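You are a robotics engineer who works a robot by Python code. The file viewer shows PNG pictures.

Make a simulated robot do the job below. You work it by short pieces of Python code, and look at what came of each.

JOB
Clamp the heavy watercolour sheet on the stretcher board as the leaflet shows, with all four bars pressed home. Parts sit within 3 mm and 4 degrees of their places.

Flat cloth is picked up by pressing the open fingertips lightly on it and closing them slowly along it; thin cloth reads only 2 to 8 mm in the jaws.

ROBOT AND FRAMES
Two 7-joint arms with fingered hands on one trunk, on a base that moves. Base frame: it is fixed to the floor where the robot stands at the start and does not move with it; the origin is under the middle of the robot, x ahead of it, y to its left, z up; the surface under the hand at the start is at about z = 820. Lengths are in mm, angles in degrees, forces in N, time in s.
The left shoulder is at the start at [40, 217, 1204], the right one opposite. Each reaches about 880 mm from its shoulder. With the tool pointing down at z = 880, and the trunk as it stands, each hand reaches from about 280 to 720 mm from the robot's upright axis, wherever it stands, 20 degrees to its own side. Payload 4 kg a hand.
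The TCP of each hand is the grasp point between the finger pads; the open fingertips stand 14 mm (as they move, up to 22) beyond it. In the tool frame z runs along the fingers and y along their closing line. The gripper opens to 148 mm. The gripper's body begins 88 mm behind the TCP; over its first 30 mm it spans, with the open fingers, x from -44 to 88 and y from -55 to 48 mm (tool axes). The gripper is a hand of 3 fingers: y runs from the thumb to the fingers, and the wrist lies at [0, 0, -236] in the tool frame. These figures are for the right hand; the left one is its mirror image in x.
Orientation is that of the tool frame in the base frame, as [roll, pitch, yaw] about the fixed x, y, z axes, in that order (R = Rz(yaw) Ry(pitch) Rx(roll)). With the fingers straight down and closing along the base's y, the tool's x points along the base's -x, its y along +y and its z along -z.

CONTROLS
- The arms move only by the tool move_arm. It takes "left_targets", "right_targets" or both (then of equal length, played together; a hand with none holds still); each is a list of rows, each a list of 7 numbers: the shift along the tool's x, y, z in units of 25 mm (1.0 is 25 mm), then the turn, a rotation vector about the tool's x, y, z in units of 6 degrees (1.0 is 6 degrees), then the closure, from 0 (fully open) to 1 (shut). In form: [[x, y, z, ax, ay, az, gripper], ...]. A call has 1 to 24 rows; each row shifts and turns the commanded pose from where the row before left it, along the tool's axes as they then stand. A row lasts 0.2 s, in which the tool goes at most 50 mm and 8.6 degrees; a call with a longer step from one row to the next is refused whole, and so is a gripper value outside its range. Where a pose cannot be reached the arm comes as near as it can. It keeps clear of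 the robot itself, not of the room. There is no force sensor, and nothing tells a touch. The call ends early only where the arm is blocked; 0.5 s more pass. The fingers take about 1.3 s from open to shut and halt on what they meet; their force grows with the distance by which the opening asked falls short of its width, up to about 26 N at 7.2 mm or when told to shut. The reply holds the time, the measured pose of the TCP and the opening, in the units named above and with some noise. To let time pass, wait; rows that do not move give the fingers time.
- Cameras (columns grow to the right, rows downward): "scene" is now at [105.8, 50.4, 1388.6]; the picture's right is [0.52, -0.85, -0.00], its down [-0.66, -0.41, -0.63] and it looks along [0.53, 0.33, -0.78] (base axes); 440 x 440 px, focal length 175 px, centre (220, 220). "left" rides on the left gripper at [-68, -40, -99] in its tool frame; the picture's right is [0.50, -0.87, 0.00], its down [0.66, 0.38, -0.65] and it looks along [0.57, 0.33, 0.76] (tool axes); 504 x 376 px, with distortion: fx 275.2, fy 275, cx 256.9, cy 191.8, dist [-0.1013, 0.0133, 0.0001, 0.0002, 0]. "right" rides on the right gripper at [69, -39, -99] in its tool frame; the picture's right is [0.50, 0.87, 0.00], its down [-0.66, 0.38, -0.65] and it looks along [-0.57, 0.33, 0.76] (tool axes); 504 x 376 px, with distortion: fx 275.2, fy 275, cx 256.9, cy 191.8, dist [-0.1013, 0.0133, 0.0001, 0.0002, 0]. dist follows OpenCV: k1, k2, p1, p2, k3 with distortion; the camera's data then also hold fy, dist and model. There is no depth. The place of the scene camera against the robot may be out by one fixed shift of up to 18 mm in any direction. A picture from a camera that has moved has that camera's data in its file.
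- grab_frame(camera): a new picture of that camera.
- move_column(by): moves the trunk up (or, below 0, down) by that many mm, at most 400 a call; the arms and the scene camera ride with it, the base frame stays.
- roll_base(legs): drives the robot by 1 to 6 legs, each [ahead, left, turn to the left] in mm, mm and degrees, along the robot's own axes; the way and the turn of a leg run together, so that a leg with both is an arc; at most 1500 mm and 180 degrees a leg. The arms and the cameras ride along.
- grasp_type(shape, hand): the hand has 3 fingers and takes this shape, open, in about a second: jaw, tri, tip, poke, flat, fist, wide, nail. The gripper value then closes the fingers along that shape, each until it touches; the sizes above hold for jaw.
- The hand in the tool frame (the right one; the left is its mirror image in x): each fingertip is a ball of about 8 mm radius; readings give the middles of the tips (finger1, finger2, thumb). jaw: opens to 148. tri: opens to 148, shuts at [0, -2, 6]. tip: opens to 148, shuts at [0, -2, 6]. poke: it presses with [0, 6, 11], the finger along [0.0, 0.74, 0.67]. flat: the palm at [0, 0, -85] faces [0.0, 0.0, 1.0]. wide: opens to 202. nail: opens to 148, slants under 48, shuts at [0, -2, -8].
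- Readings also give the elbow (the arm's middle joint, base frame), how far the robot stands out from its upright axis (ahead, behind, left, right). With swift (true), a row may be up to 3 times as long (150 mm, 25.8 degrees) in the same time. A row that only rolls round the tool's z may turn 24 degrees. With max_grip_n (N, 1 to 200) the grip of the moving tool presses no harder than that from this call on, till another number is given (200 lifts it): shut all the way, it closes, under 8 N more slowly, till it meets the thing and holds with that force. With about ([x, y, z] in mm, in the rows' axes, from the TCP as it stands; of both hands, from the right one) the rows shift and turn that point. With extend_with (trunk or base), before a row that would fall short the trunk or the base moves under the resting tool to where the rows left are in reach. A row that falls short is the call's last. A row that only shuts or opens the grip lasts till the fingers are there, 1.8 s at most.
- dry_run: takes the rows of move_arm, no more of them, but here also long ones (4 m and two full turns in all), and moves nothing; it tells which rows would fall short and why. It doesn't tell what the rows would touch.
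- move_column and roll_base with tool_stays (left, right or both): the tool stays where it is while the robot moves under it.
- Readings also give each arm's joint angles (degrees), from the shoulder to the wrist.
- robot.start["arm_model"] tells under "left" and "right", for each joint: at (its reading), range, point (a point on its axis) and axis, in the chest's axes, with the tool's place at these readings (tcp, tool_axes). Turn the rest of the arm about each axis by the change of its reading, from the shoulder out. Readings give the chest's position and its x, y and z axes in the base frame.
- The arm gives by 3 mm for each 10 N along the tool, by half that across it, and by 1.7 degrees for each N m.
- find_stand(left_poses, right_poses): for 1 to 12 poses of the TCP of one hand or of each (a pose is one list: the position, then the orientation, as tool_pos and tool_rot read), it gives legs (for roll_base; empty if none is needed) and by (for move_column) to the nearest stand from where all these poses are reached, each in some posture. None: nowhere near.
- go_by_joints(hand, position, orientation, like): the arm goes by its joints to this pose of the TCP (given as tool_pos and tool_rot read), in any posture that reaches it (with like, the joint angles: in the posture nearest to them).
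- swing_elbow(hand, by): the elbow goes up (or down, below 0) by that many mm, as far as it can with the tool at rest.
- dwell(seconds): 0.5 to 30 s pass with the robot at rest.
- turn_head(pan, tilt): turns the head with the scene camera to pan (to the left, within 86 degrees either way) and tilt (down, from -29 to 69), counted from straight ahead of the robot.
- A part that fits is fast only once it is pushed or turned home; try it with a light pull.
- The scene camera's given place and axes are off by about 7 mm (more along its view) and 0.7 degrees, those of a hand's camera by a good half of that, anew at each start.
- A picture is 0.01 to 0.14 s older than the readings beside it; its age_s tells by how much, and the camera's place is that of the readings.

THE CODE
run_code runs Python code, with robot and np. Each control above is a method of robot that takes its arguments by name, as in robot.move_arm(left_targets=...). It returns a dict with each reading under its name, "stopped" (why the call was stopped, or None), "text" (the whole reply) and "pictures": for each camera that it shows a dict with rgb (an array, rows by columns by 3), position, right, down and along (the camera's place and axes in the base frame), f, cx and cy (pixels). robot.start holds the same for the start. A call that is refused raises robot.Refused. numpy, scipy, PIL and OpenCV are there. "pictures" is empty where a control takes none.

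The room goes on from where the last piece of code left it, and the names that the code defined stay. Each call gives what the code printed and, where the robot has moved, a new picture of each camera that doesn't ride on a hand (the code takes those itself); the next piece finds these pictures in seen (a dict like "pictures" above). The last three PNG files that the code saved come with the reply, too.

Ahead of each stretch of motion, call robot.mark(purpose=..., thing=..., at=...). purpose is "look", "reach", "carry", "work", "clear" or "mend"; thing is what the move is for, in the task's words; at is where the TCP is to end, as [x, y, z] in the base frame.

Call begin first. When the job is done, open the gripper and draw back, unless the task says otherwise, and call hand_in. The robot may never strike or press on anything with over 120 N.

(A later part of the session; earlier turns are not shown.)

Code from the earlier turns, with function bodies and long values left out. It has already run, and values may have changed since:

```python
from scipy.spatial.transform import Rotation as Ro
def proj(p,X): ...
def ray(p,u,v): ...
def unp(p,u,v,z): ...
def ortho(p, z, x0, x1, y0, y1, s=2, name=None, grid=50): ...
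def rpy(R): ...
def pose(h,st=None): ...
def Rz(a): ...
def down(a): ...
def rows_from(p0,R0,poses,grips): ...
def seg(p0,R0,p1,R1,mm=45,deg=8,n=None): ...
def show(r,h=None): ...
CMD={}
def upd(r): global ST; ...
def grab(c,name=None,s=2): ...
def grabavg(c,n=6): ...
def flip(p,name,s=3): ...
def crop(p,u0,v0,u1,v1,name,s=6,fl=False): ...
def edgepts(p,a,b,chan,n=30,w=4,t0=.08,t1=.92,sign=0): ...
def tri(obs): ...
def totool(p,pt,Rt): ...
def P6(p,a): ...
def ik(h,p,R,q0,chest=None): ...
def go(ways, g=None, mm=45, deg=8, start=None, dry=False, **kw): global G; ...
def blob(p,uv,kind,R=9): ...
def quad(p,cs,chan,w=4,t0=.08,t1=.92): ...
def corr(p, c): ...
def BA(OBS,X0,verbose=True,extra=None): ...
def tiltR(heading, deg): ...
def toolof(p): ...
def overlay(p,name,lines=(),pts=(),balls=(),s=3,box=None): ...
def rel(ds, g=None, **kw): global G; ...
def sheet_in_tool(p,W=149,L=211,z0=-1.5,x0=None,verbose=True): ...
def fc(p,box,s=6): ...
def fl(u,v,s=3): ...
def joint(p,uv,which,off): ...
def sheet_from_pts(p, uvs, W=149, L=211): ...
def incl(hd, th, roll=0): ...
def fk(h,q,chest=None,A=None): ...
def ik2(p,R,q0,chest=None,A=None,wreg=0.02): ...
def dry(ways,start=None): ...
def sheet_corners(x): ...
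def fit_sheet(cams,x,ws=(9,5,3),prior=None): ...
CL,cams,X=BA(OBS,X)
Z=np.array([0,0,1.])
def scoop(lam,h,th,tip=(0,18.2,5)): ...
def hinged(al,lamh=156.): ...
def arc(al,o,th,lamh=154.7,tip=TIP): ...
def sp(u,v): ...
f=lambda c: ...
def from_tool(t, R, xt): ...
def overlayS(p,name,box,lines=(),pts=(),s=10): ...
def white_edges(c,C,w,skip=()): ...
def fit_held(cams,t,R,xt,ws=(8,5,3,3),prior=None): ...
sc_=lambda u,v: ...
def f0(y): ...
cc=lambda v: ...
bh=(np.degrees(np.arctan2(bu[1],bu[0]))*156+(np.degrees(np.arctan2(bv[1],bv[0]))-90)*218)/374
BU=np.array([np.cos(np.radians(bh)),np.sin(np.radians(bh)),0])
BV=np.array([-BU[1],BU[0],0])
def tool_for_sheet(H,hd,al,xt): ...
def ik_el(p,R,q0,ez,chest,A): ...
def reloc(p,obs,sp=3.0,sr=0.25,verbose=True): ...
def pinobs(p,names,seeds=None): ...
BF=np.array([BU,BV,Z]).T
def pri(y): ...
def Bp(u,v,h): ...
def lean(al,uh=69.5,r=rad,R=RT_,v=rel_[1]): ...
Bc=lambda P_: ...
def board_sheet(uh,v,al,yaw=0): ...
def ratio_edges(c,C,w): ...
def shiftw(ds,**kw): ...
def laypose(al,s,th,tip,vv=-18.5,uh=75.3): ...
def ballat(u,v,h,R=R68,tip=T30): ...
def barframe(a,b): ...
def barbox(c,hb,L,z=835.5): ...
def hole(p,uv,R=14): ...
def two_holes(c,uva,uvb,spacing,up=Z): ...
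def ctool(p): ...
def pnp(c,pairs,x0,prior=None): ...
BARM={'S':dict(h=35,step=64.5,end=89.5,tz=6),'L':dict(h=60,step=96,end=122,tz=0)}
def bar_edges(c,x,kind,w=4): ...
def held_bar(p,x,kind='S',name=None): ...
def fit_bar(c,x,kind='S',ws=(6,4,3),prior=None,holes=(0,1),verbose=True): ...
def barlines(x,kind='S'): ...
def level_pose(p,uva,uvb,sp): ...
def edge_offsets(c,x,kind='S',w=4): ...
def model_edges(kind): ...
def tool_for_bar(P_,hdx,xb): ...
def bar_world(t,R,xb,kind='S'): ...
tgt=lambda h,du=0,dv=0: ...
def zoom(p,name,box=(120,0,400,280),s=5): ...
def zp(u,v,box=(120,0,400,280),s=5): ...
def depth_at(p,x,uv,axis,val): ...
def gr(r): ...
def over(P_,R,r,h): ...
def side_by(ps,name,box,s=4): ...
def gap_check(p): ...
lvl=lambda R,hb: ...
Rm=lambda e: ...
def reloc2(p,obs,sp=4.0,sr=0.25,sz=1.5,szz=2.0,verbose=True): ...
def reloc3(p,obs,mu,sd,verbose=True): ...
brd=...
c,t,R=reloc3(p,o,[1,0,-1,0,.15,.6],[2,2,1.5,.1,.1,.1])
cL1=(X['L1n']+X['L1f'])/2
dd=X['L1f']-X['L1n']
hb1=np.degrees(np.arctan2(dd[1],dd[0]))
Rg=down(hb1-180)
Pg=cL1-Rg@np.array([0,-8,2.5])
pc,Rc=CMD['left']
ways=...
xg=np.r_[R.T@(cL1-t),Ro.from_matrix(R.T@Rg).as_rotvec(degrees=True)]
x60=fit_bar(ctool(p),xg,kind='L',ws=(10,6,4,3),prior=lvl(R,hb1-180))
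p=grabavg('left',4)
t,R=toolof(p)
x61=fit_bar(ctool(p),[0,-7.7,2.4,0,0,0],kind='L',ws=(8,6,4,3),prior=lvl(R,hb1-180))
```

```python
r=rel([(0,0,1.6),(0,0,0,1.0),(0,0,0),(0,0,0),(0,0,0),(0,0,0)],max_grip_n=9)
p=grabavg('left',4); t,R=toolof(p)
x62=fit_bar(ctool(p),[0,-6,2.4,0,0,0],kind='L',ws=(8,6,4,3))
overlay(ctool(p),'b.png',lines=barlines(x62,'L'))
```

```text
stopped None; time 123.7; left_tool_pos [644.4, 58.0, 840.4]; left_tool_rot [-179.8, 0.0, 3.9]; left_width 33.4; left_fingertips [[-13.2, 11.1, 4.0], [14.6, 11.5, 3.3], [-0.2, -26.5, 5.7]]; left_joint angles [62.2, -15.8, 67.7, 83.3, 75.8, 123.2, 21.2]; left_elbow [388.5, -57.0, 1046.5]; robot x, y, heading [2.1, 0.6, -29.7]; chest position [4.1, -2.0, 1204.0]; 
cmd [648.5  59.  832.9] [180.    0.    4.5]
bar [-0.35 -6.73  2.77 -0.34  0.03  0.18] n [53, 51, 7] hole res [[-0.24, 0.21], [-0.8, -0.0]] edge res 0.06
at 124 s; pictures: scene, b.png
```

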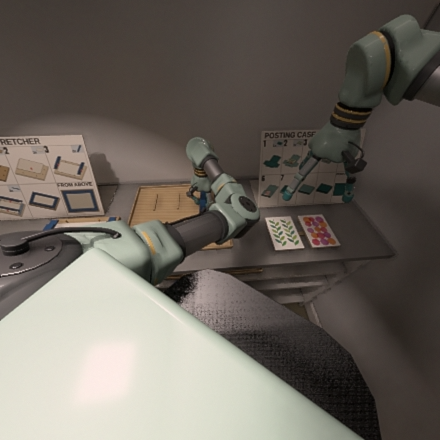

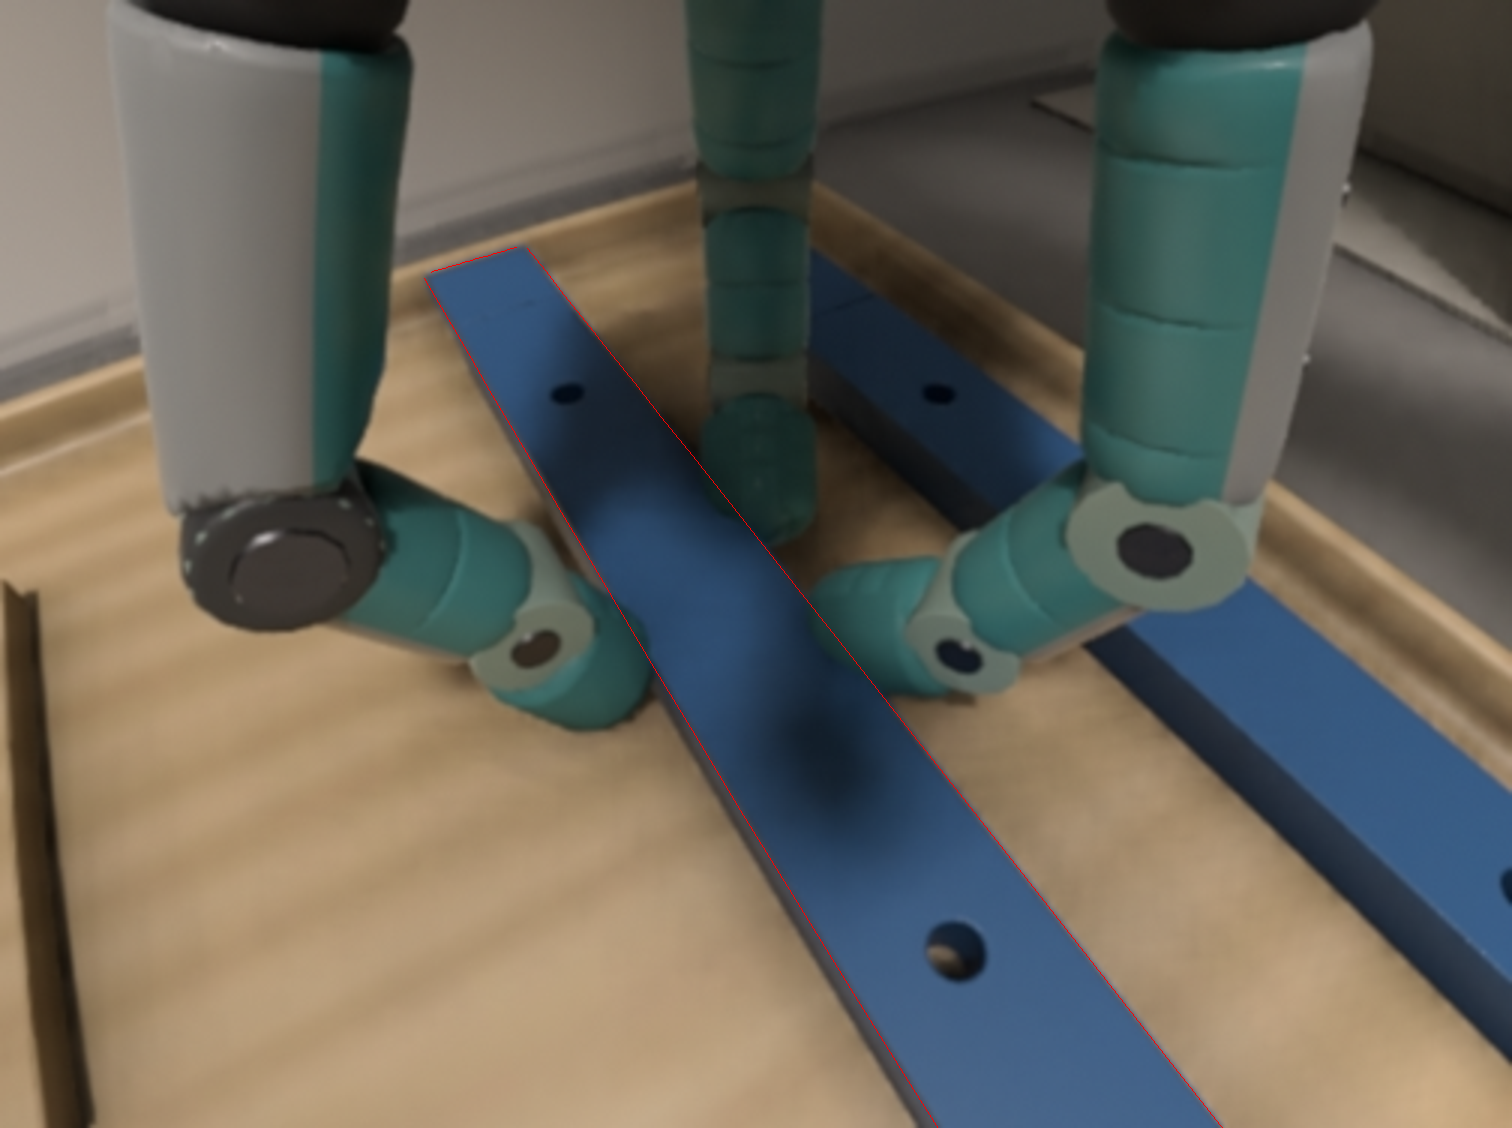

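```python
p2=grabavg('left',3)
d=np.abs(p2['rgb'].astype(float)-p['rgb'].astype(float)).mean(2); print((d>20).sum())
if (d>20).sum()<60:
    robot.mark(purpose='carry',thing='first long bar',at=[float(v) for v in tool_for_bar(Bp(78,0,13),bh+90,x62)[0]])
    r=rel([(0,0,-1.5),(0,0,-3),(0,0,-5.5),(-2,0,-10),(-5,0,-16)])
    p=grabavg('left',4)
    x63=fit_bar(ctool(p),x62,kind='L',ws=(8,6,4,3))
    overlay(ctool(p),'b.png',lines=barlines(x63,'L'))
```

```text
0
stopped None; time 125.3; left_tool_pos [635.7, 57.0, 872.5]; left_tool_rot [179.9, -0.1, 4.0]; left_width 32.5; left_fingertips [[-15.2, 10.5, 4.1], [15.4, 9.9, 3.5], [0.0, -27.4, 6.0]]; left_joint angles [66.1, -17.8, 69.3, 88.0, 69.6, 126.1, 15.6]; left_elbow [384.3, -69.2, 1071.1]; robot x, y, heading [2.2, 0.6, -29.7]; chest position [5.7, -3.3, 1204.2]; 
cmd [641.5  58.5 868.9] [180.    0.    4.5]
bar [-0.63 -7.87  2.99  0.34 -0.55  0.88] n [53, 47, 7] hole res [[-0.15, 0.16], [-1.06, -0.02]] edge res 0.06
at 125 s; pictures: scene, b.png
```

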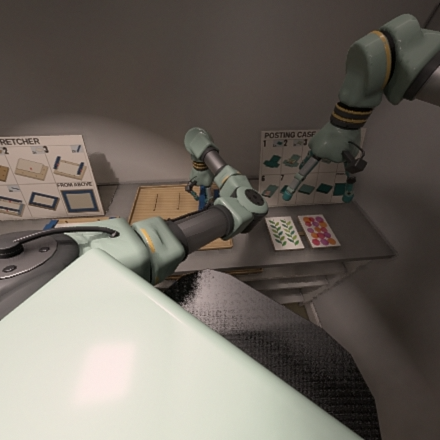

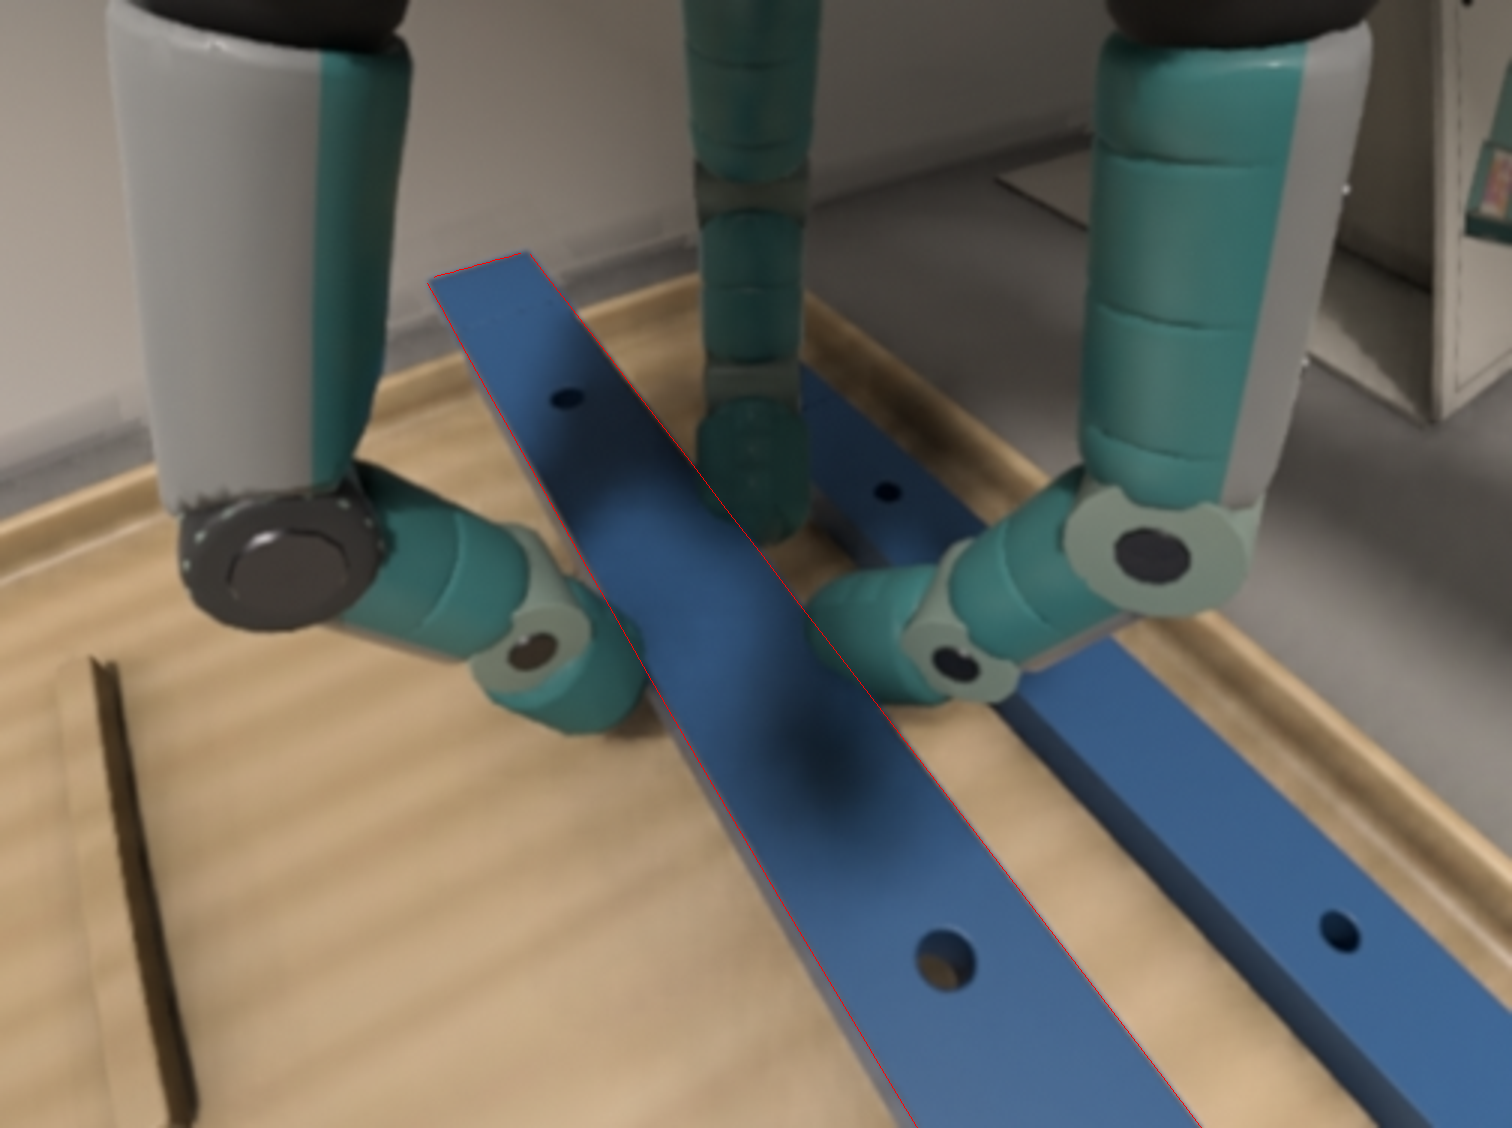

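```python
def hitplane(cam,uv,P0,n):
    d=ray(cam,*uv); o=np.array(cam['position']); return o+d*((np.array(P0)-o)@n)/(d@n)
ct=ctool(p); n=np.array([.5,.866,0])
for uv in [(1152,555),(1245,560),(1262,505),(1370,40),(955,665),(1018,680)]:
    q=hitplane(ct,fl(*uv),-10*n,n); print('finger',uv,q.round(1),'R',(q@np.array([-.866,.5,0])).round(1),'ymax',(q@np.array([-.866,.5,0])*.5+10*.866).round(1))
for uv in [(570,362),(400,418),(250,470),(1028,225)]:
    print('leaf',Bc(hitplane(c,fl(*uv),[0,0,821],Z)))
q0=hitplane(c,fl(1028,222),[0,0,822],Z); q1=hitplane(c,fl(996,0),q0,BV); print(Bc(q0),Bc(q1))
```

```text
finger (1152, 555) [-47.1  15.6 -42.8] R 48.6 ymax 32.9
finger (1245, 560) [-53.3  19.2 -46.2] R 55.7 ymax 36.5
finger (1262, 505) [-52.1  18.5 -52.5] R 54.4 ymax 35.8
finger (1370, 40) [-44.9  14.4 -86.8] R 46.1 ymax 31.7
finger (955, 665) [-35.2   8.8 -14. ] R 34.9 ymax 26.1
finger (1018, 680) [-41.8  12.6 -16.4] R 42.4 ymax 29.9
leaf [123.7 122.7 -17.5]
leaf [122.7 173.  -17.5]
leaf [121.6 213.4 -17.5]
leaf [126.  -60.2 -17.5]
[126.5 -60.3 -16.5] [165.6 -60.3  50.2]
at 125 s; pictures: none, as the robot has not moved
```

```python
xb=x63.copy()
Ph,Rh=tool_for_bar(Bp(78-34,-16,36),bh+90-0.55,xb); print(Ph.round(1),rpy(Rh).round(1))
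t,R=toolof(p)
ways=[(np.array([590,130,900.]),down(-176+28)),(np.array([510,310,905.]),down(-176+85)),(Ph-BV*55+Z*14,Rh),(Ph,Rh,None,30)]
go(ways,start=(t,R),dry=True)
```

```text
[489.9 499.4 877.5] [179.7  -0.5  96.9]
18 every row is in reach
left fingertips at the last pose, as now bent (base frame): [[500.0, 487.0, 873.0], [496.0, 516.0, 873.0], [461.0, 497.0, 871.0]]
at 125 s; pictures: scene
```

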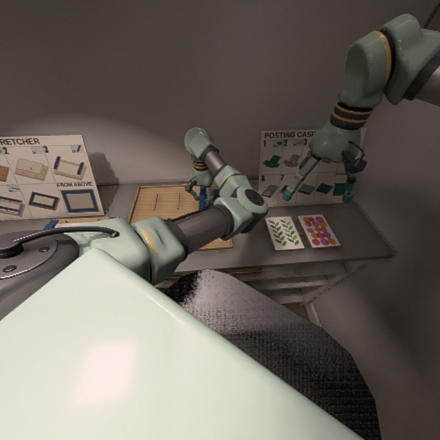

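```python
r=go(ways,start=(t,R))
p=grabavg('left',4)
x64=fit_bar(ctool(p),x63,kind='L',ws=(8,6,4,3))
SH=[Bp(35,109.35,13),Bp(-35,109.35,13)]
overlay(corr(p,CL),'b.png',pts=[X[n] for n in ['pFl','pFr']]+SH,lines=brd)
```

```text
stopped None; time 129.5; left_tool_pos [486.3, 501.3, 877.1]; left_tool_rot [180.0, -0.7, 97.0]; left_width 33.1; left_fingertips [[-15.5, 9.5, 4.1], [15.6, 10.1, 3.5], [0.0, -27.4, 6.0]]; left_joint angles [55.0, 30.9, 89.7, 95.6, 64.9, 141.1, 41.3]; left_elbow [458.3, 233.2, 1034.5]; robot x, y, heading [2.2, 0.7, -29.7]; chest position [5.8, -0.4, 1202.7]; 
bar [-0.27 -8.21  2.62  1.13 -0.35  0.23] n [44, 26, 7] hole res [[-0.02, 0.05], [-0.15, -0.07]] edge res 0.1
at 129 s; pictures: scene, b.png
```

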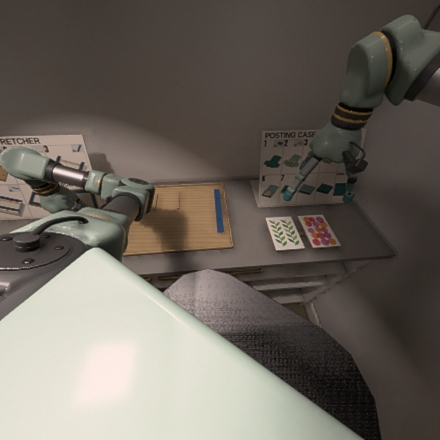

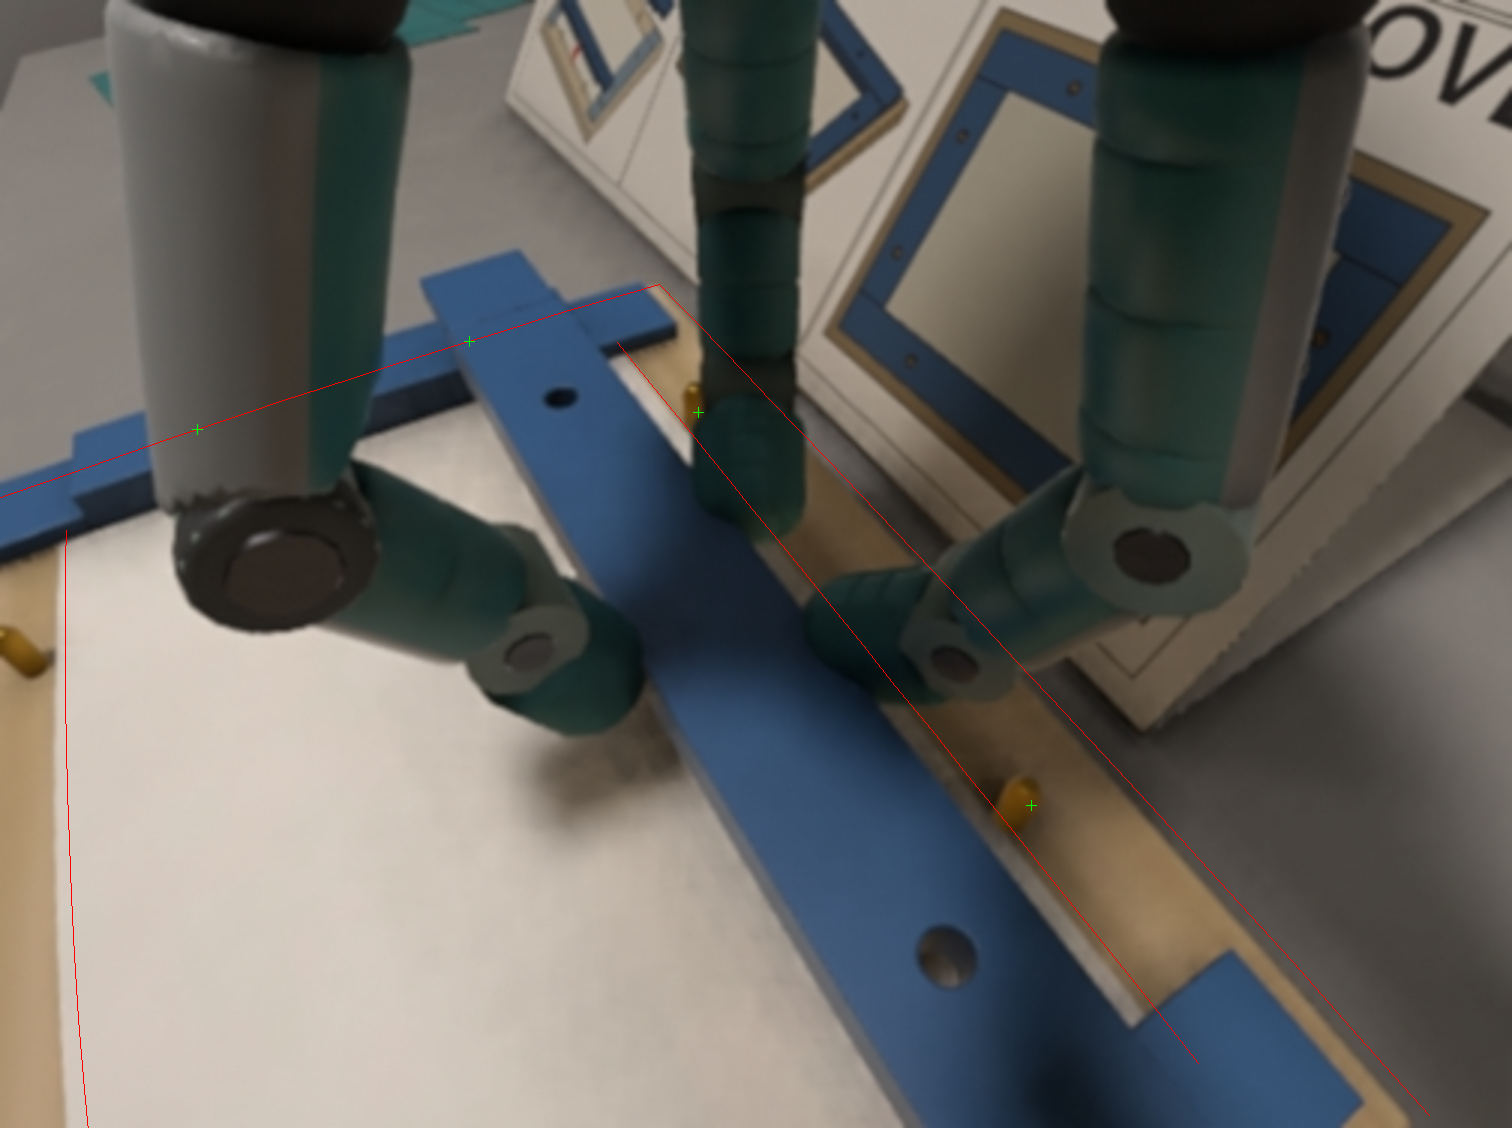

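```python
from PIL import Image, ImageDraw
def crops(p,cs,name,R=12,s=14,marks=None):
    # cs: flipped 3x coords ; shows flipped crops with grid ticks in flipped 3x coords
    im=Image.fromarray(np.clip(p['rgb'],0,255).astype('uint8')[::-1,::-1]).resize((504*3*5,376*3*5),Image.BICUBIC)
    W=R*2*15; out=Image.new('RGB',(W*min(4,len(cs)),W*((len(cs)+3)//4)))
    for i,(u,v) in enumerate(cs):
        cr=im.crop((int(u*5-W/2),int(v*5-W/2),int(u*5+W/2),int(v*5+W/2)))
        a=np.array(cr).astype(float); a=255*(a/255)**0.7; cr=Image.fromarray(a.astype('uint8')); d=ImageDraw.Draw(cr)
        d.line([(W/2-6,W/2),(W/2+6,W/2)],fill=(255,0,0)); d.line([(W/2,W/2-6),(W/2,W/2+6)],fill=(255,0,0)); d.text((3,3),f'{u:.1f},{v:.1f}',fill=(255,255,0))
        out.paste(cr,((i%4)*W,(i//4)*W))
    out.save(name)
def ufl(uv): return np.array([(503.5-uv[0])*3,(375.5-uv[1])*3])
print(ufl(fl(100,200)))
b=blob(p,np.array(fl(1018,805)),'pin',11); print(ufl(b))
cs=[tuple(ufl(b)),(693,406),(22,651),(1231,949),(1363,1103),(676,322),(644,283),(73,434)]
crops(p,cs,'c.png')
```

```text
[100. 200.]
[1011.6594815   800.52763022]
at 129 s; pictures: c.png
```

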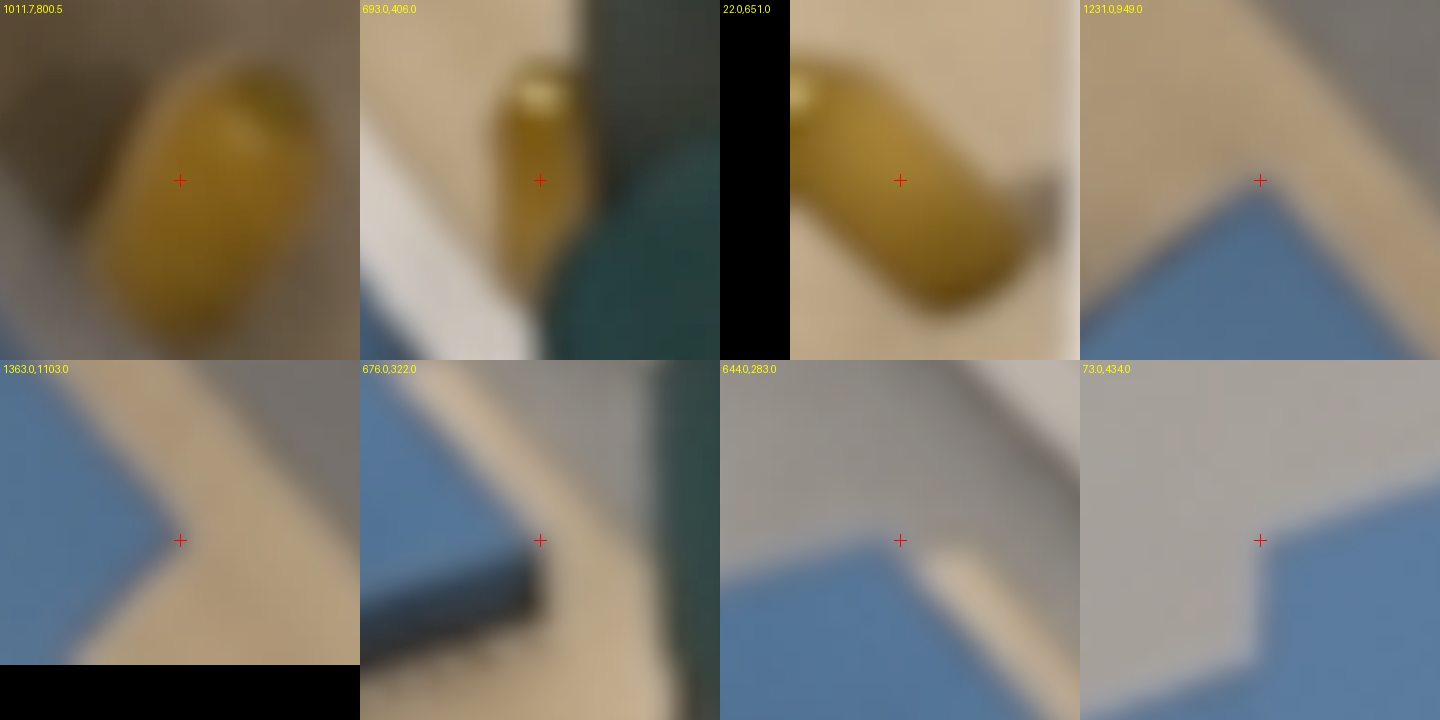

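```python
F=lambda u,v: np.array(fl(u,v))
oP=[(X['pFr'],F(1017.1,806.1)),(X['pFl'],F(693.6,408)),(X['pNl'],F(20.6,652.6))]
c,t,R=reloc3(p,oP,[1,0,-1,0,0,.56],[3,3,2,.25,.25,.5]); hw=bar_world(t,R,x64,'L')
cor={'s1a':(1231,948.2,7),'s1b':(1365,1102.4,7),'s2a':(676.4,323,7),'s2b':(641.2,281.4,7),'s2c':(72.4,434.6,13)}
for k,(u,v,h) in cor.items(): print(k,Bc(hitplane(c,fl(u,v),Bp(0,0,h),Z)))
oC=[(Bp(89.5,-96.3,7),F(1231,948.2)),(Bp(89.5,-122.3,7),F(1365,1102.4)),(Bp(89.5,96.35,7),F(676.4,323)),(Bp(89.5,122.35,7),F(641.2,281.4)),(Bp(-64.5,122.35,13),F(72.4,434.6))]
c2,t2,R2=reloc3(p,oP+oC,[1,0,-1,0,0,.56],[3,3,2,.25,.25,.5]); hw2=bar_world(t2,R2,x64,'L')
print(Bc(X['pFr']),Bc(X['pFl']),Bc(X['pNr']),Bc(X['pNl']))
```

```text
reloc3 [ 2.11 -1.13 -0.65 -0.11  0.14  0.7 ] sd [0.36 0.19 0.45 0.23 0.19 0.14] res [-0.14  0.03  0.19 -0.2  -0.    0.12]
holes (u,v,top h) [array([ 43.4, -77.1,  34.6]), array([41.3, 42.9, 34.9])] roll -1.2
s1a [ 91.  -95.9   7. ]
s1b [  91.4 -121.8    7. ]
s2a [90.2 95.1  7. ]
s2b [ 90.8 120.7   7. ]
s2c [-64.7 122.   13. ]
reloc3 [ 0.94 -1.46 -0.52  0.07 -0.21  0.31] sd [0.26 0.16 0.22 0.12 0.12 0.07] res [-1.56  1.53 -0.23 -0.3  -0.23  0.02  0.08 -0.15  0.18 -0.52  1.26  0.11
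  2.12 -0.03 -0.24  0.21]
holes (u,v,top h) [array([ 41.8, -77.2,  34.5]), array([40.5, 42.7, 35.1])] roll -0.8
[ 78.2 -60.3   5.9] [77.7 60.   5.9] [-78.  -60.2   5.9] [-78.2  60.4   5.9]
at 129 s; pictures: none, as the robot has not moved
```

```python
oC=[(Bp(90.8,-96.3,7),F(1231,948.2)),(Bp(90.8,-122.3,7),F(1365,1102.4)),(Bp(90.8,96.3,7),F(676.4,323)),(Bp(90.8,122.3,7),F(641.2,281.4)),(Bp(-64.5,122.35,13),F(72.4,434.6))]
c2,t2,R2=reloc3(p,oP+oC,[1,0,-1,0,0,.56],[3,3,2,.25,.25,.5]); hw2=bar_world(t2,R2,x64,'L')
Pt,Rt=tool_for_bar(Bp(78,0,28),bh+90+0.1,np.r_[x64[:3],x64[3]*.7,x64[4],x64[5]])
print((Pt-t2).round(1),Ro.from_matrix(R2.T@Rt).as_rotvec(degrees=True).round(2))
r=go([(Pt+Z*3-BU*4,Rt,None,25),(Pt,Rt)],start=(t2,R2))
p=grabavg('left',4)
x65=fit_bar(ctool(p),x64,kind='L',ws=(8,6,4,3))
overlay(corr(p,CL),'b.png',pts=[X[n] for n in ['pFl','pFr']]+SH+[o[0] for o in oC],lines=brd)
```

```text
reloc3 [ 1.57 -1.41 -0.15 -0.02 -0.17  0.5 ] sd [0.2  0.13 0.19 0.11 0.11 0.06] res [-0.29  0.48  0.15 -0.71 -0.09  0.   -0.21 -0.02  0.2  -0.3   0.05  0.2
  0.89  0.1  -0.26  0.16]
holes (u,v,top h) [array([ 42.6, -77.3,  35. ]), array([40.9, 42.7, 35.4])] roll -0.8
[34.  21.3 -7.1] [-0.52 -0.23  0.69]
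stopped None; time 130.7; left_tool_pos [520.8, 520.9, 869.6]; left_tool_rot [179.3, -0.5, 96.3]; left_width 33.1; left_fingertips [[-15.5, 9.5, 4.1], [15.6, 10.1, 3.5], [0.0, -27.4, 6.0]]; left_joint angles [53.5, 34.4, 88.2, 84.7, 72.1, 137.4, 51.3]; left_elbow [454.7, 252.9, 1039.1]; robot x, y, heading [2.2, 0.7, -29.7]; chest position [6.7, -0.4, 1205.8]; 
bar [-0.3  -8.25  2.61  0.33 -0.33  0.19] n [52, 27, 7] hole res [[-0.09, 0.09], [-0.08, -0.06]] edge res 0.08
at 131 s; pictures: scene, b.png
```

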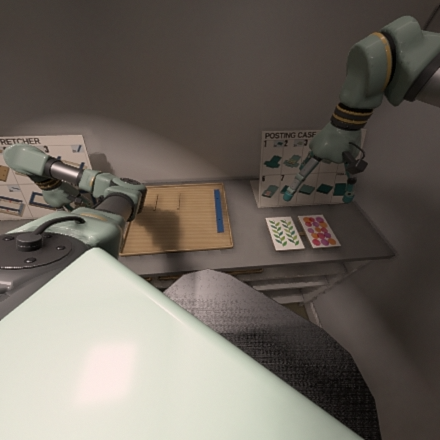

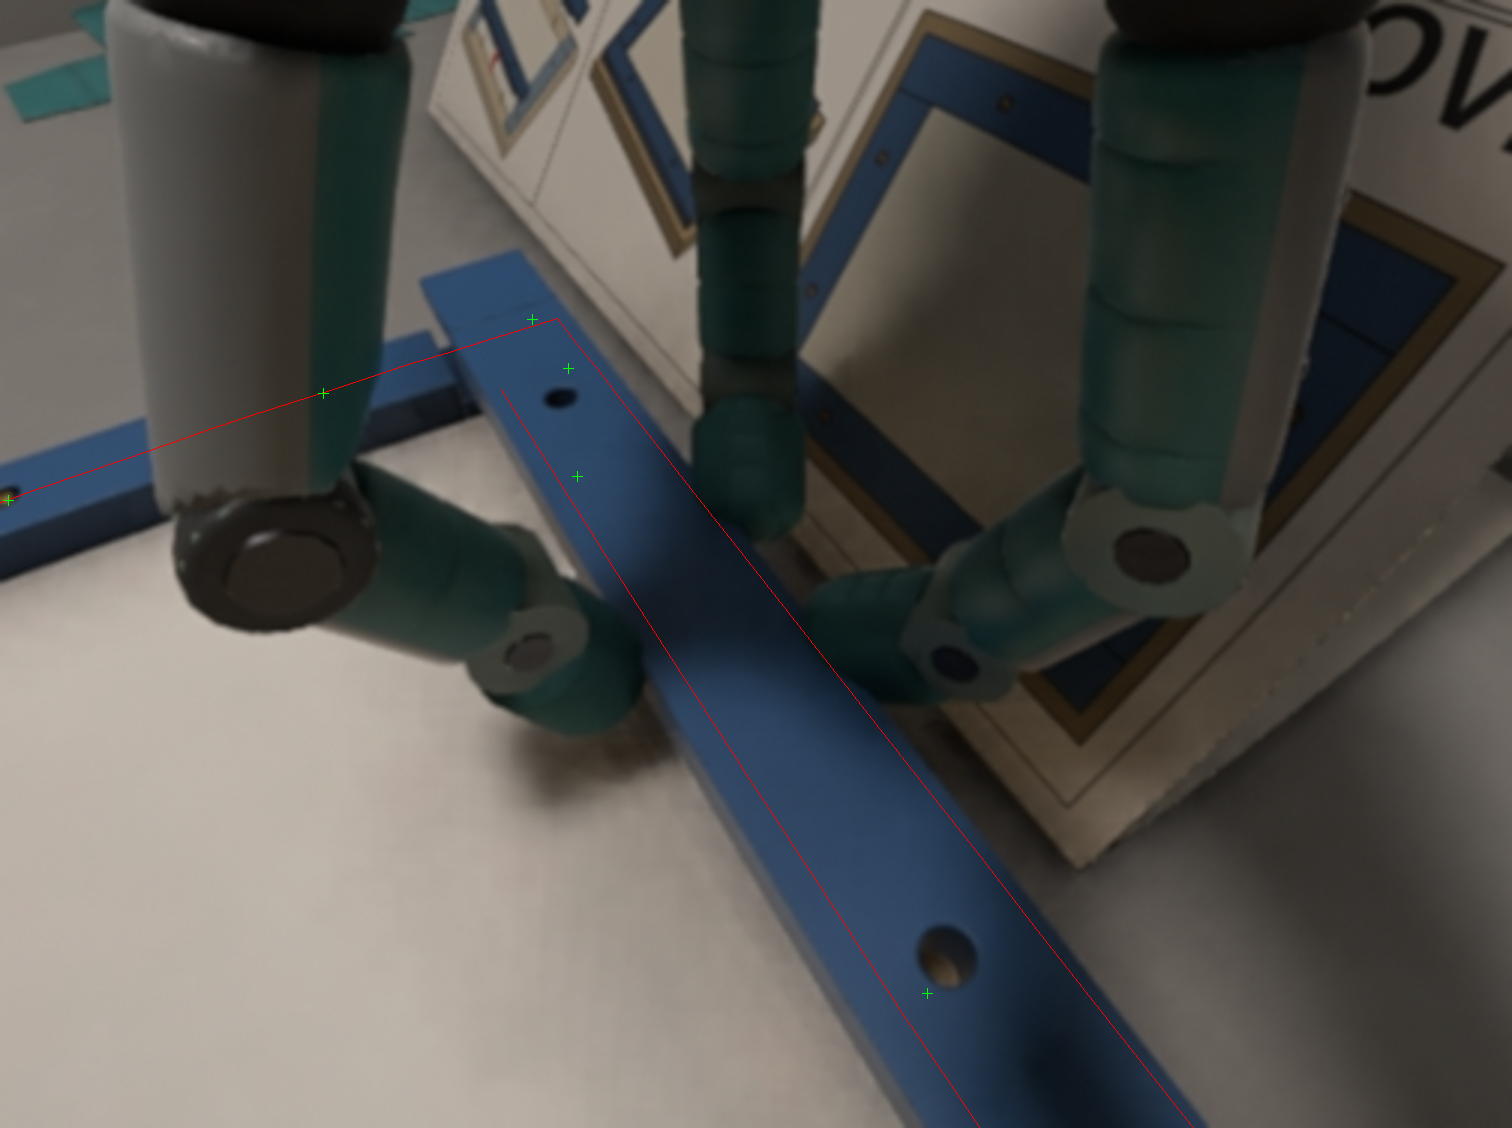

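```python
pprev_c=c2
cs=[(946,957),(430,331),(456,383),(8,494),(1082,870),(1068,805),(1082,745),(430,108)]
crops(p,cs,'c.png')
crops(c2,[(1143,732),(1130,678),(508,100),(1490,212),(1003,8)],'d.png')
```

```text
at 131 s; pictures: c.png, d.png
```

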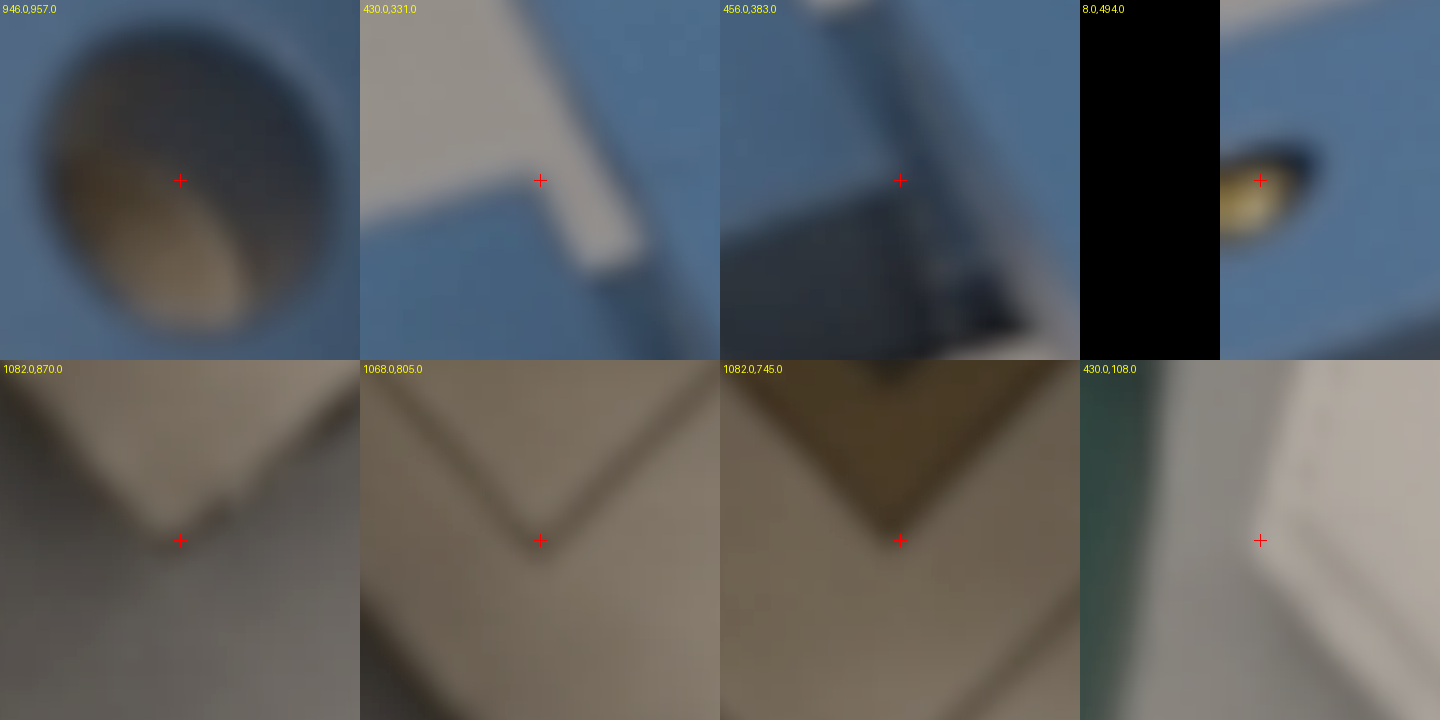

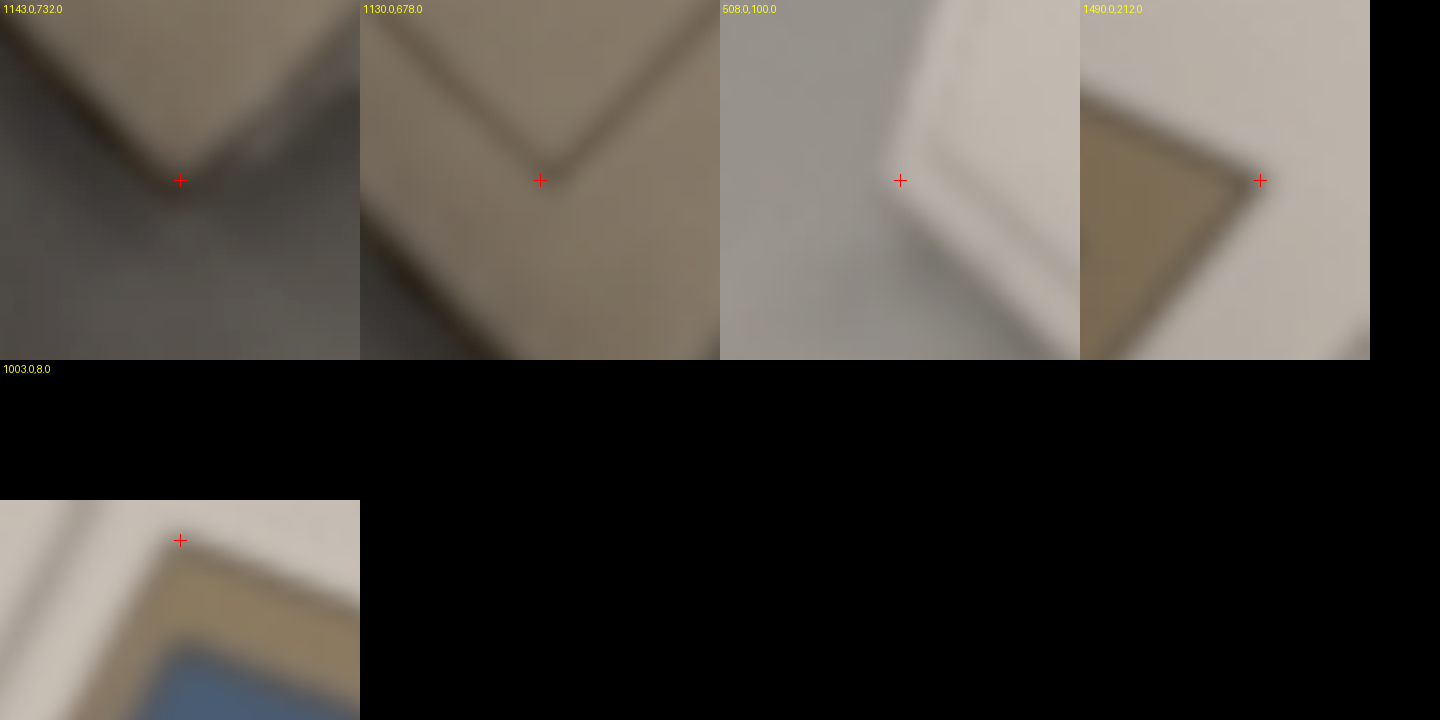

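```python
LC=hitplane(c2,fl(1142,734),[0,0,821.5],Z); LC2=hitplane(c2,fl(504.5,102),[0,0,821.5],Z); print(Bc(LC),Bc(LC2))
o=[(Bp(64.5,122.35,13),F(428,328)),(Bp(64.5,96.35,13),F(456.5,382.5)),(Bp(-35,109.35,13),F(5.5,495.5)),(LC,F(1080,872)),(LC2,F(427.5,111))]
c,t,R=reloc3(p,o,[1.6,-1.4,-.2,0,-.15,.5],[2,2,1,.15,.15,.2]); hw=bar_world(t,R,x65,'L')
circ=lambda P,r: [[P+BF@np.array([r*np.cos(a),r*np.sin(a),0]),P+BF@np.array([r*np.cos(a+.4),r*np.sin(a+.4),0])] for a in np.arange(0,6.3,.4)]
overlay(c,'b.png',pts=[x[0] for x in o],lines=circ(Bp(78.1,-60.2,12.5),1.5)+circ(Bp(78.1,-60.2,10),3)+circ(Bp(78.1,-60.2,0),3))
```

```text
[124.4 -56.7 -17. ] [120.2 365.4 -17. ]
reloc3 [ 1.79 -0.18  0.32 -0.08 -0.21  0.6 ] sd [0.21 0.18 0.25 0.08 0.12 0.07] res [-0.   -0.1  -0.14  0.26  0.26 -0.28  0.04  0.17 -0.3  -0.06]
holes (u,v,top h) [array([ 78.5, -60.6,  27.6]), array([78.4, 59.4, 27.6])] roll 0.6
at 131 s; pictures: b.png
```

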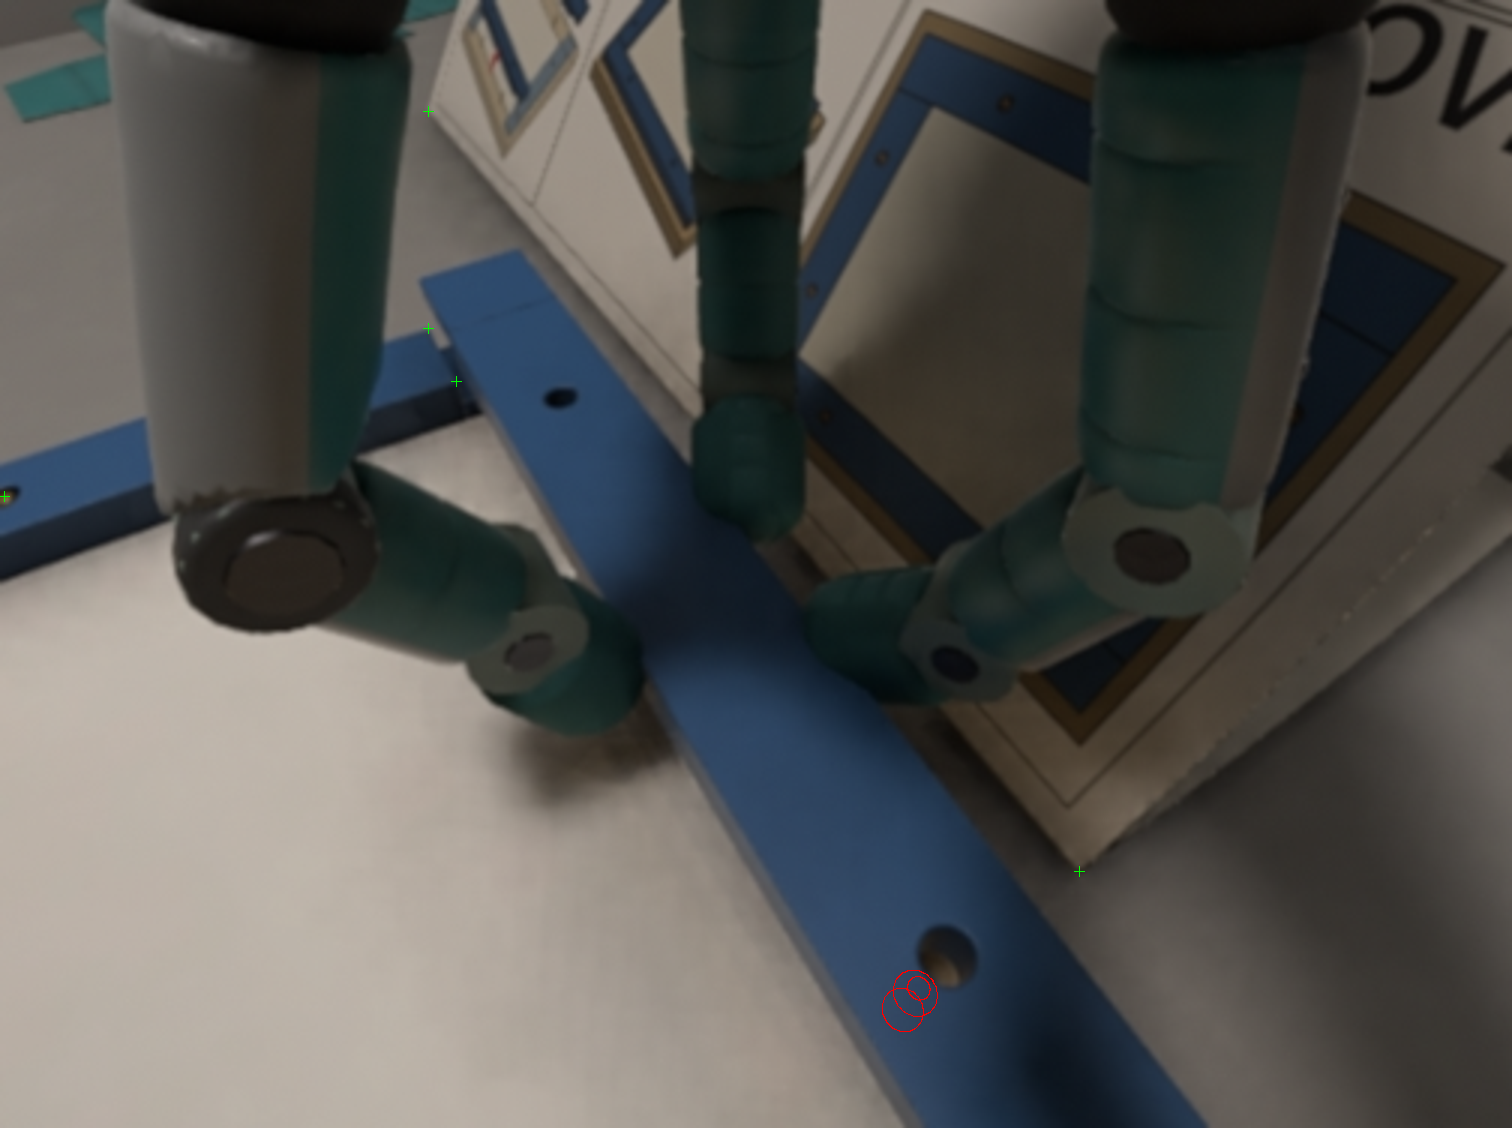

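```python
r=shiftw([BF@np.array([-0.4,0.5,-3]),BF@np.array([0,0,-3.5])])
p=grabavg('left',4)
x66=fit_bar(ctool(p),x65,kind='L',ws=(6,4,3))
flip(p,'a.png')
crops(p,[(946,957),(428,310),(457,362),(1095,858)],'c.png')
```

```text
stopped None; time 131.4; left_tool_pos [521.5, 523.1, 865.5]; left_tool_rot [179.3, -0.5, 96.3]; left_width 34.0; left_fingertips [[-15.5, 9.5, 4.1], [16.5, 9.4, 4.4], [0.0, -27.4, 6.0]]; left_joint angles [52.6, 34.4, 88.3, 83.9, 73.3, 137.2, 52.3]; left_elbow [455.0, 255.8, 1034.7]; robot x, y, heading [2.2, 0.6, -29.7]; chest position [4.8, -0.3, 1204.4]; 
cmd [521.7 519.3 862.7] [179.2  -0.4  96.9]
bar [ 0.03 -8.39  2.09  1.7  -2.63 -0.47] n [53, 19, 7] hole res [[-0.1, 0.11], [-0.22, -0.01]] edge res 0.08
at 131 s; pictures: scene, a.png, c.png
```

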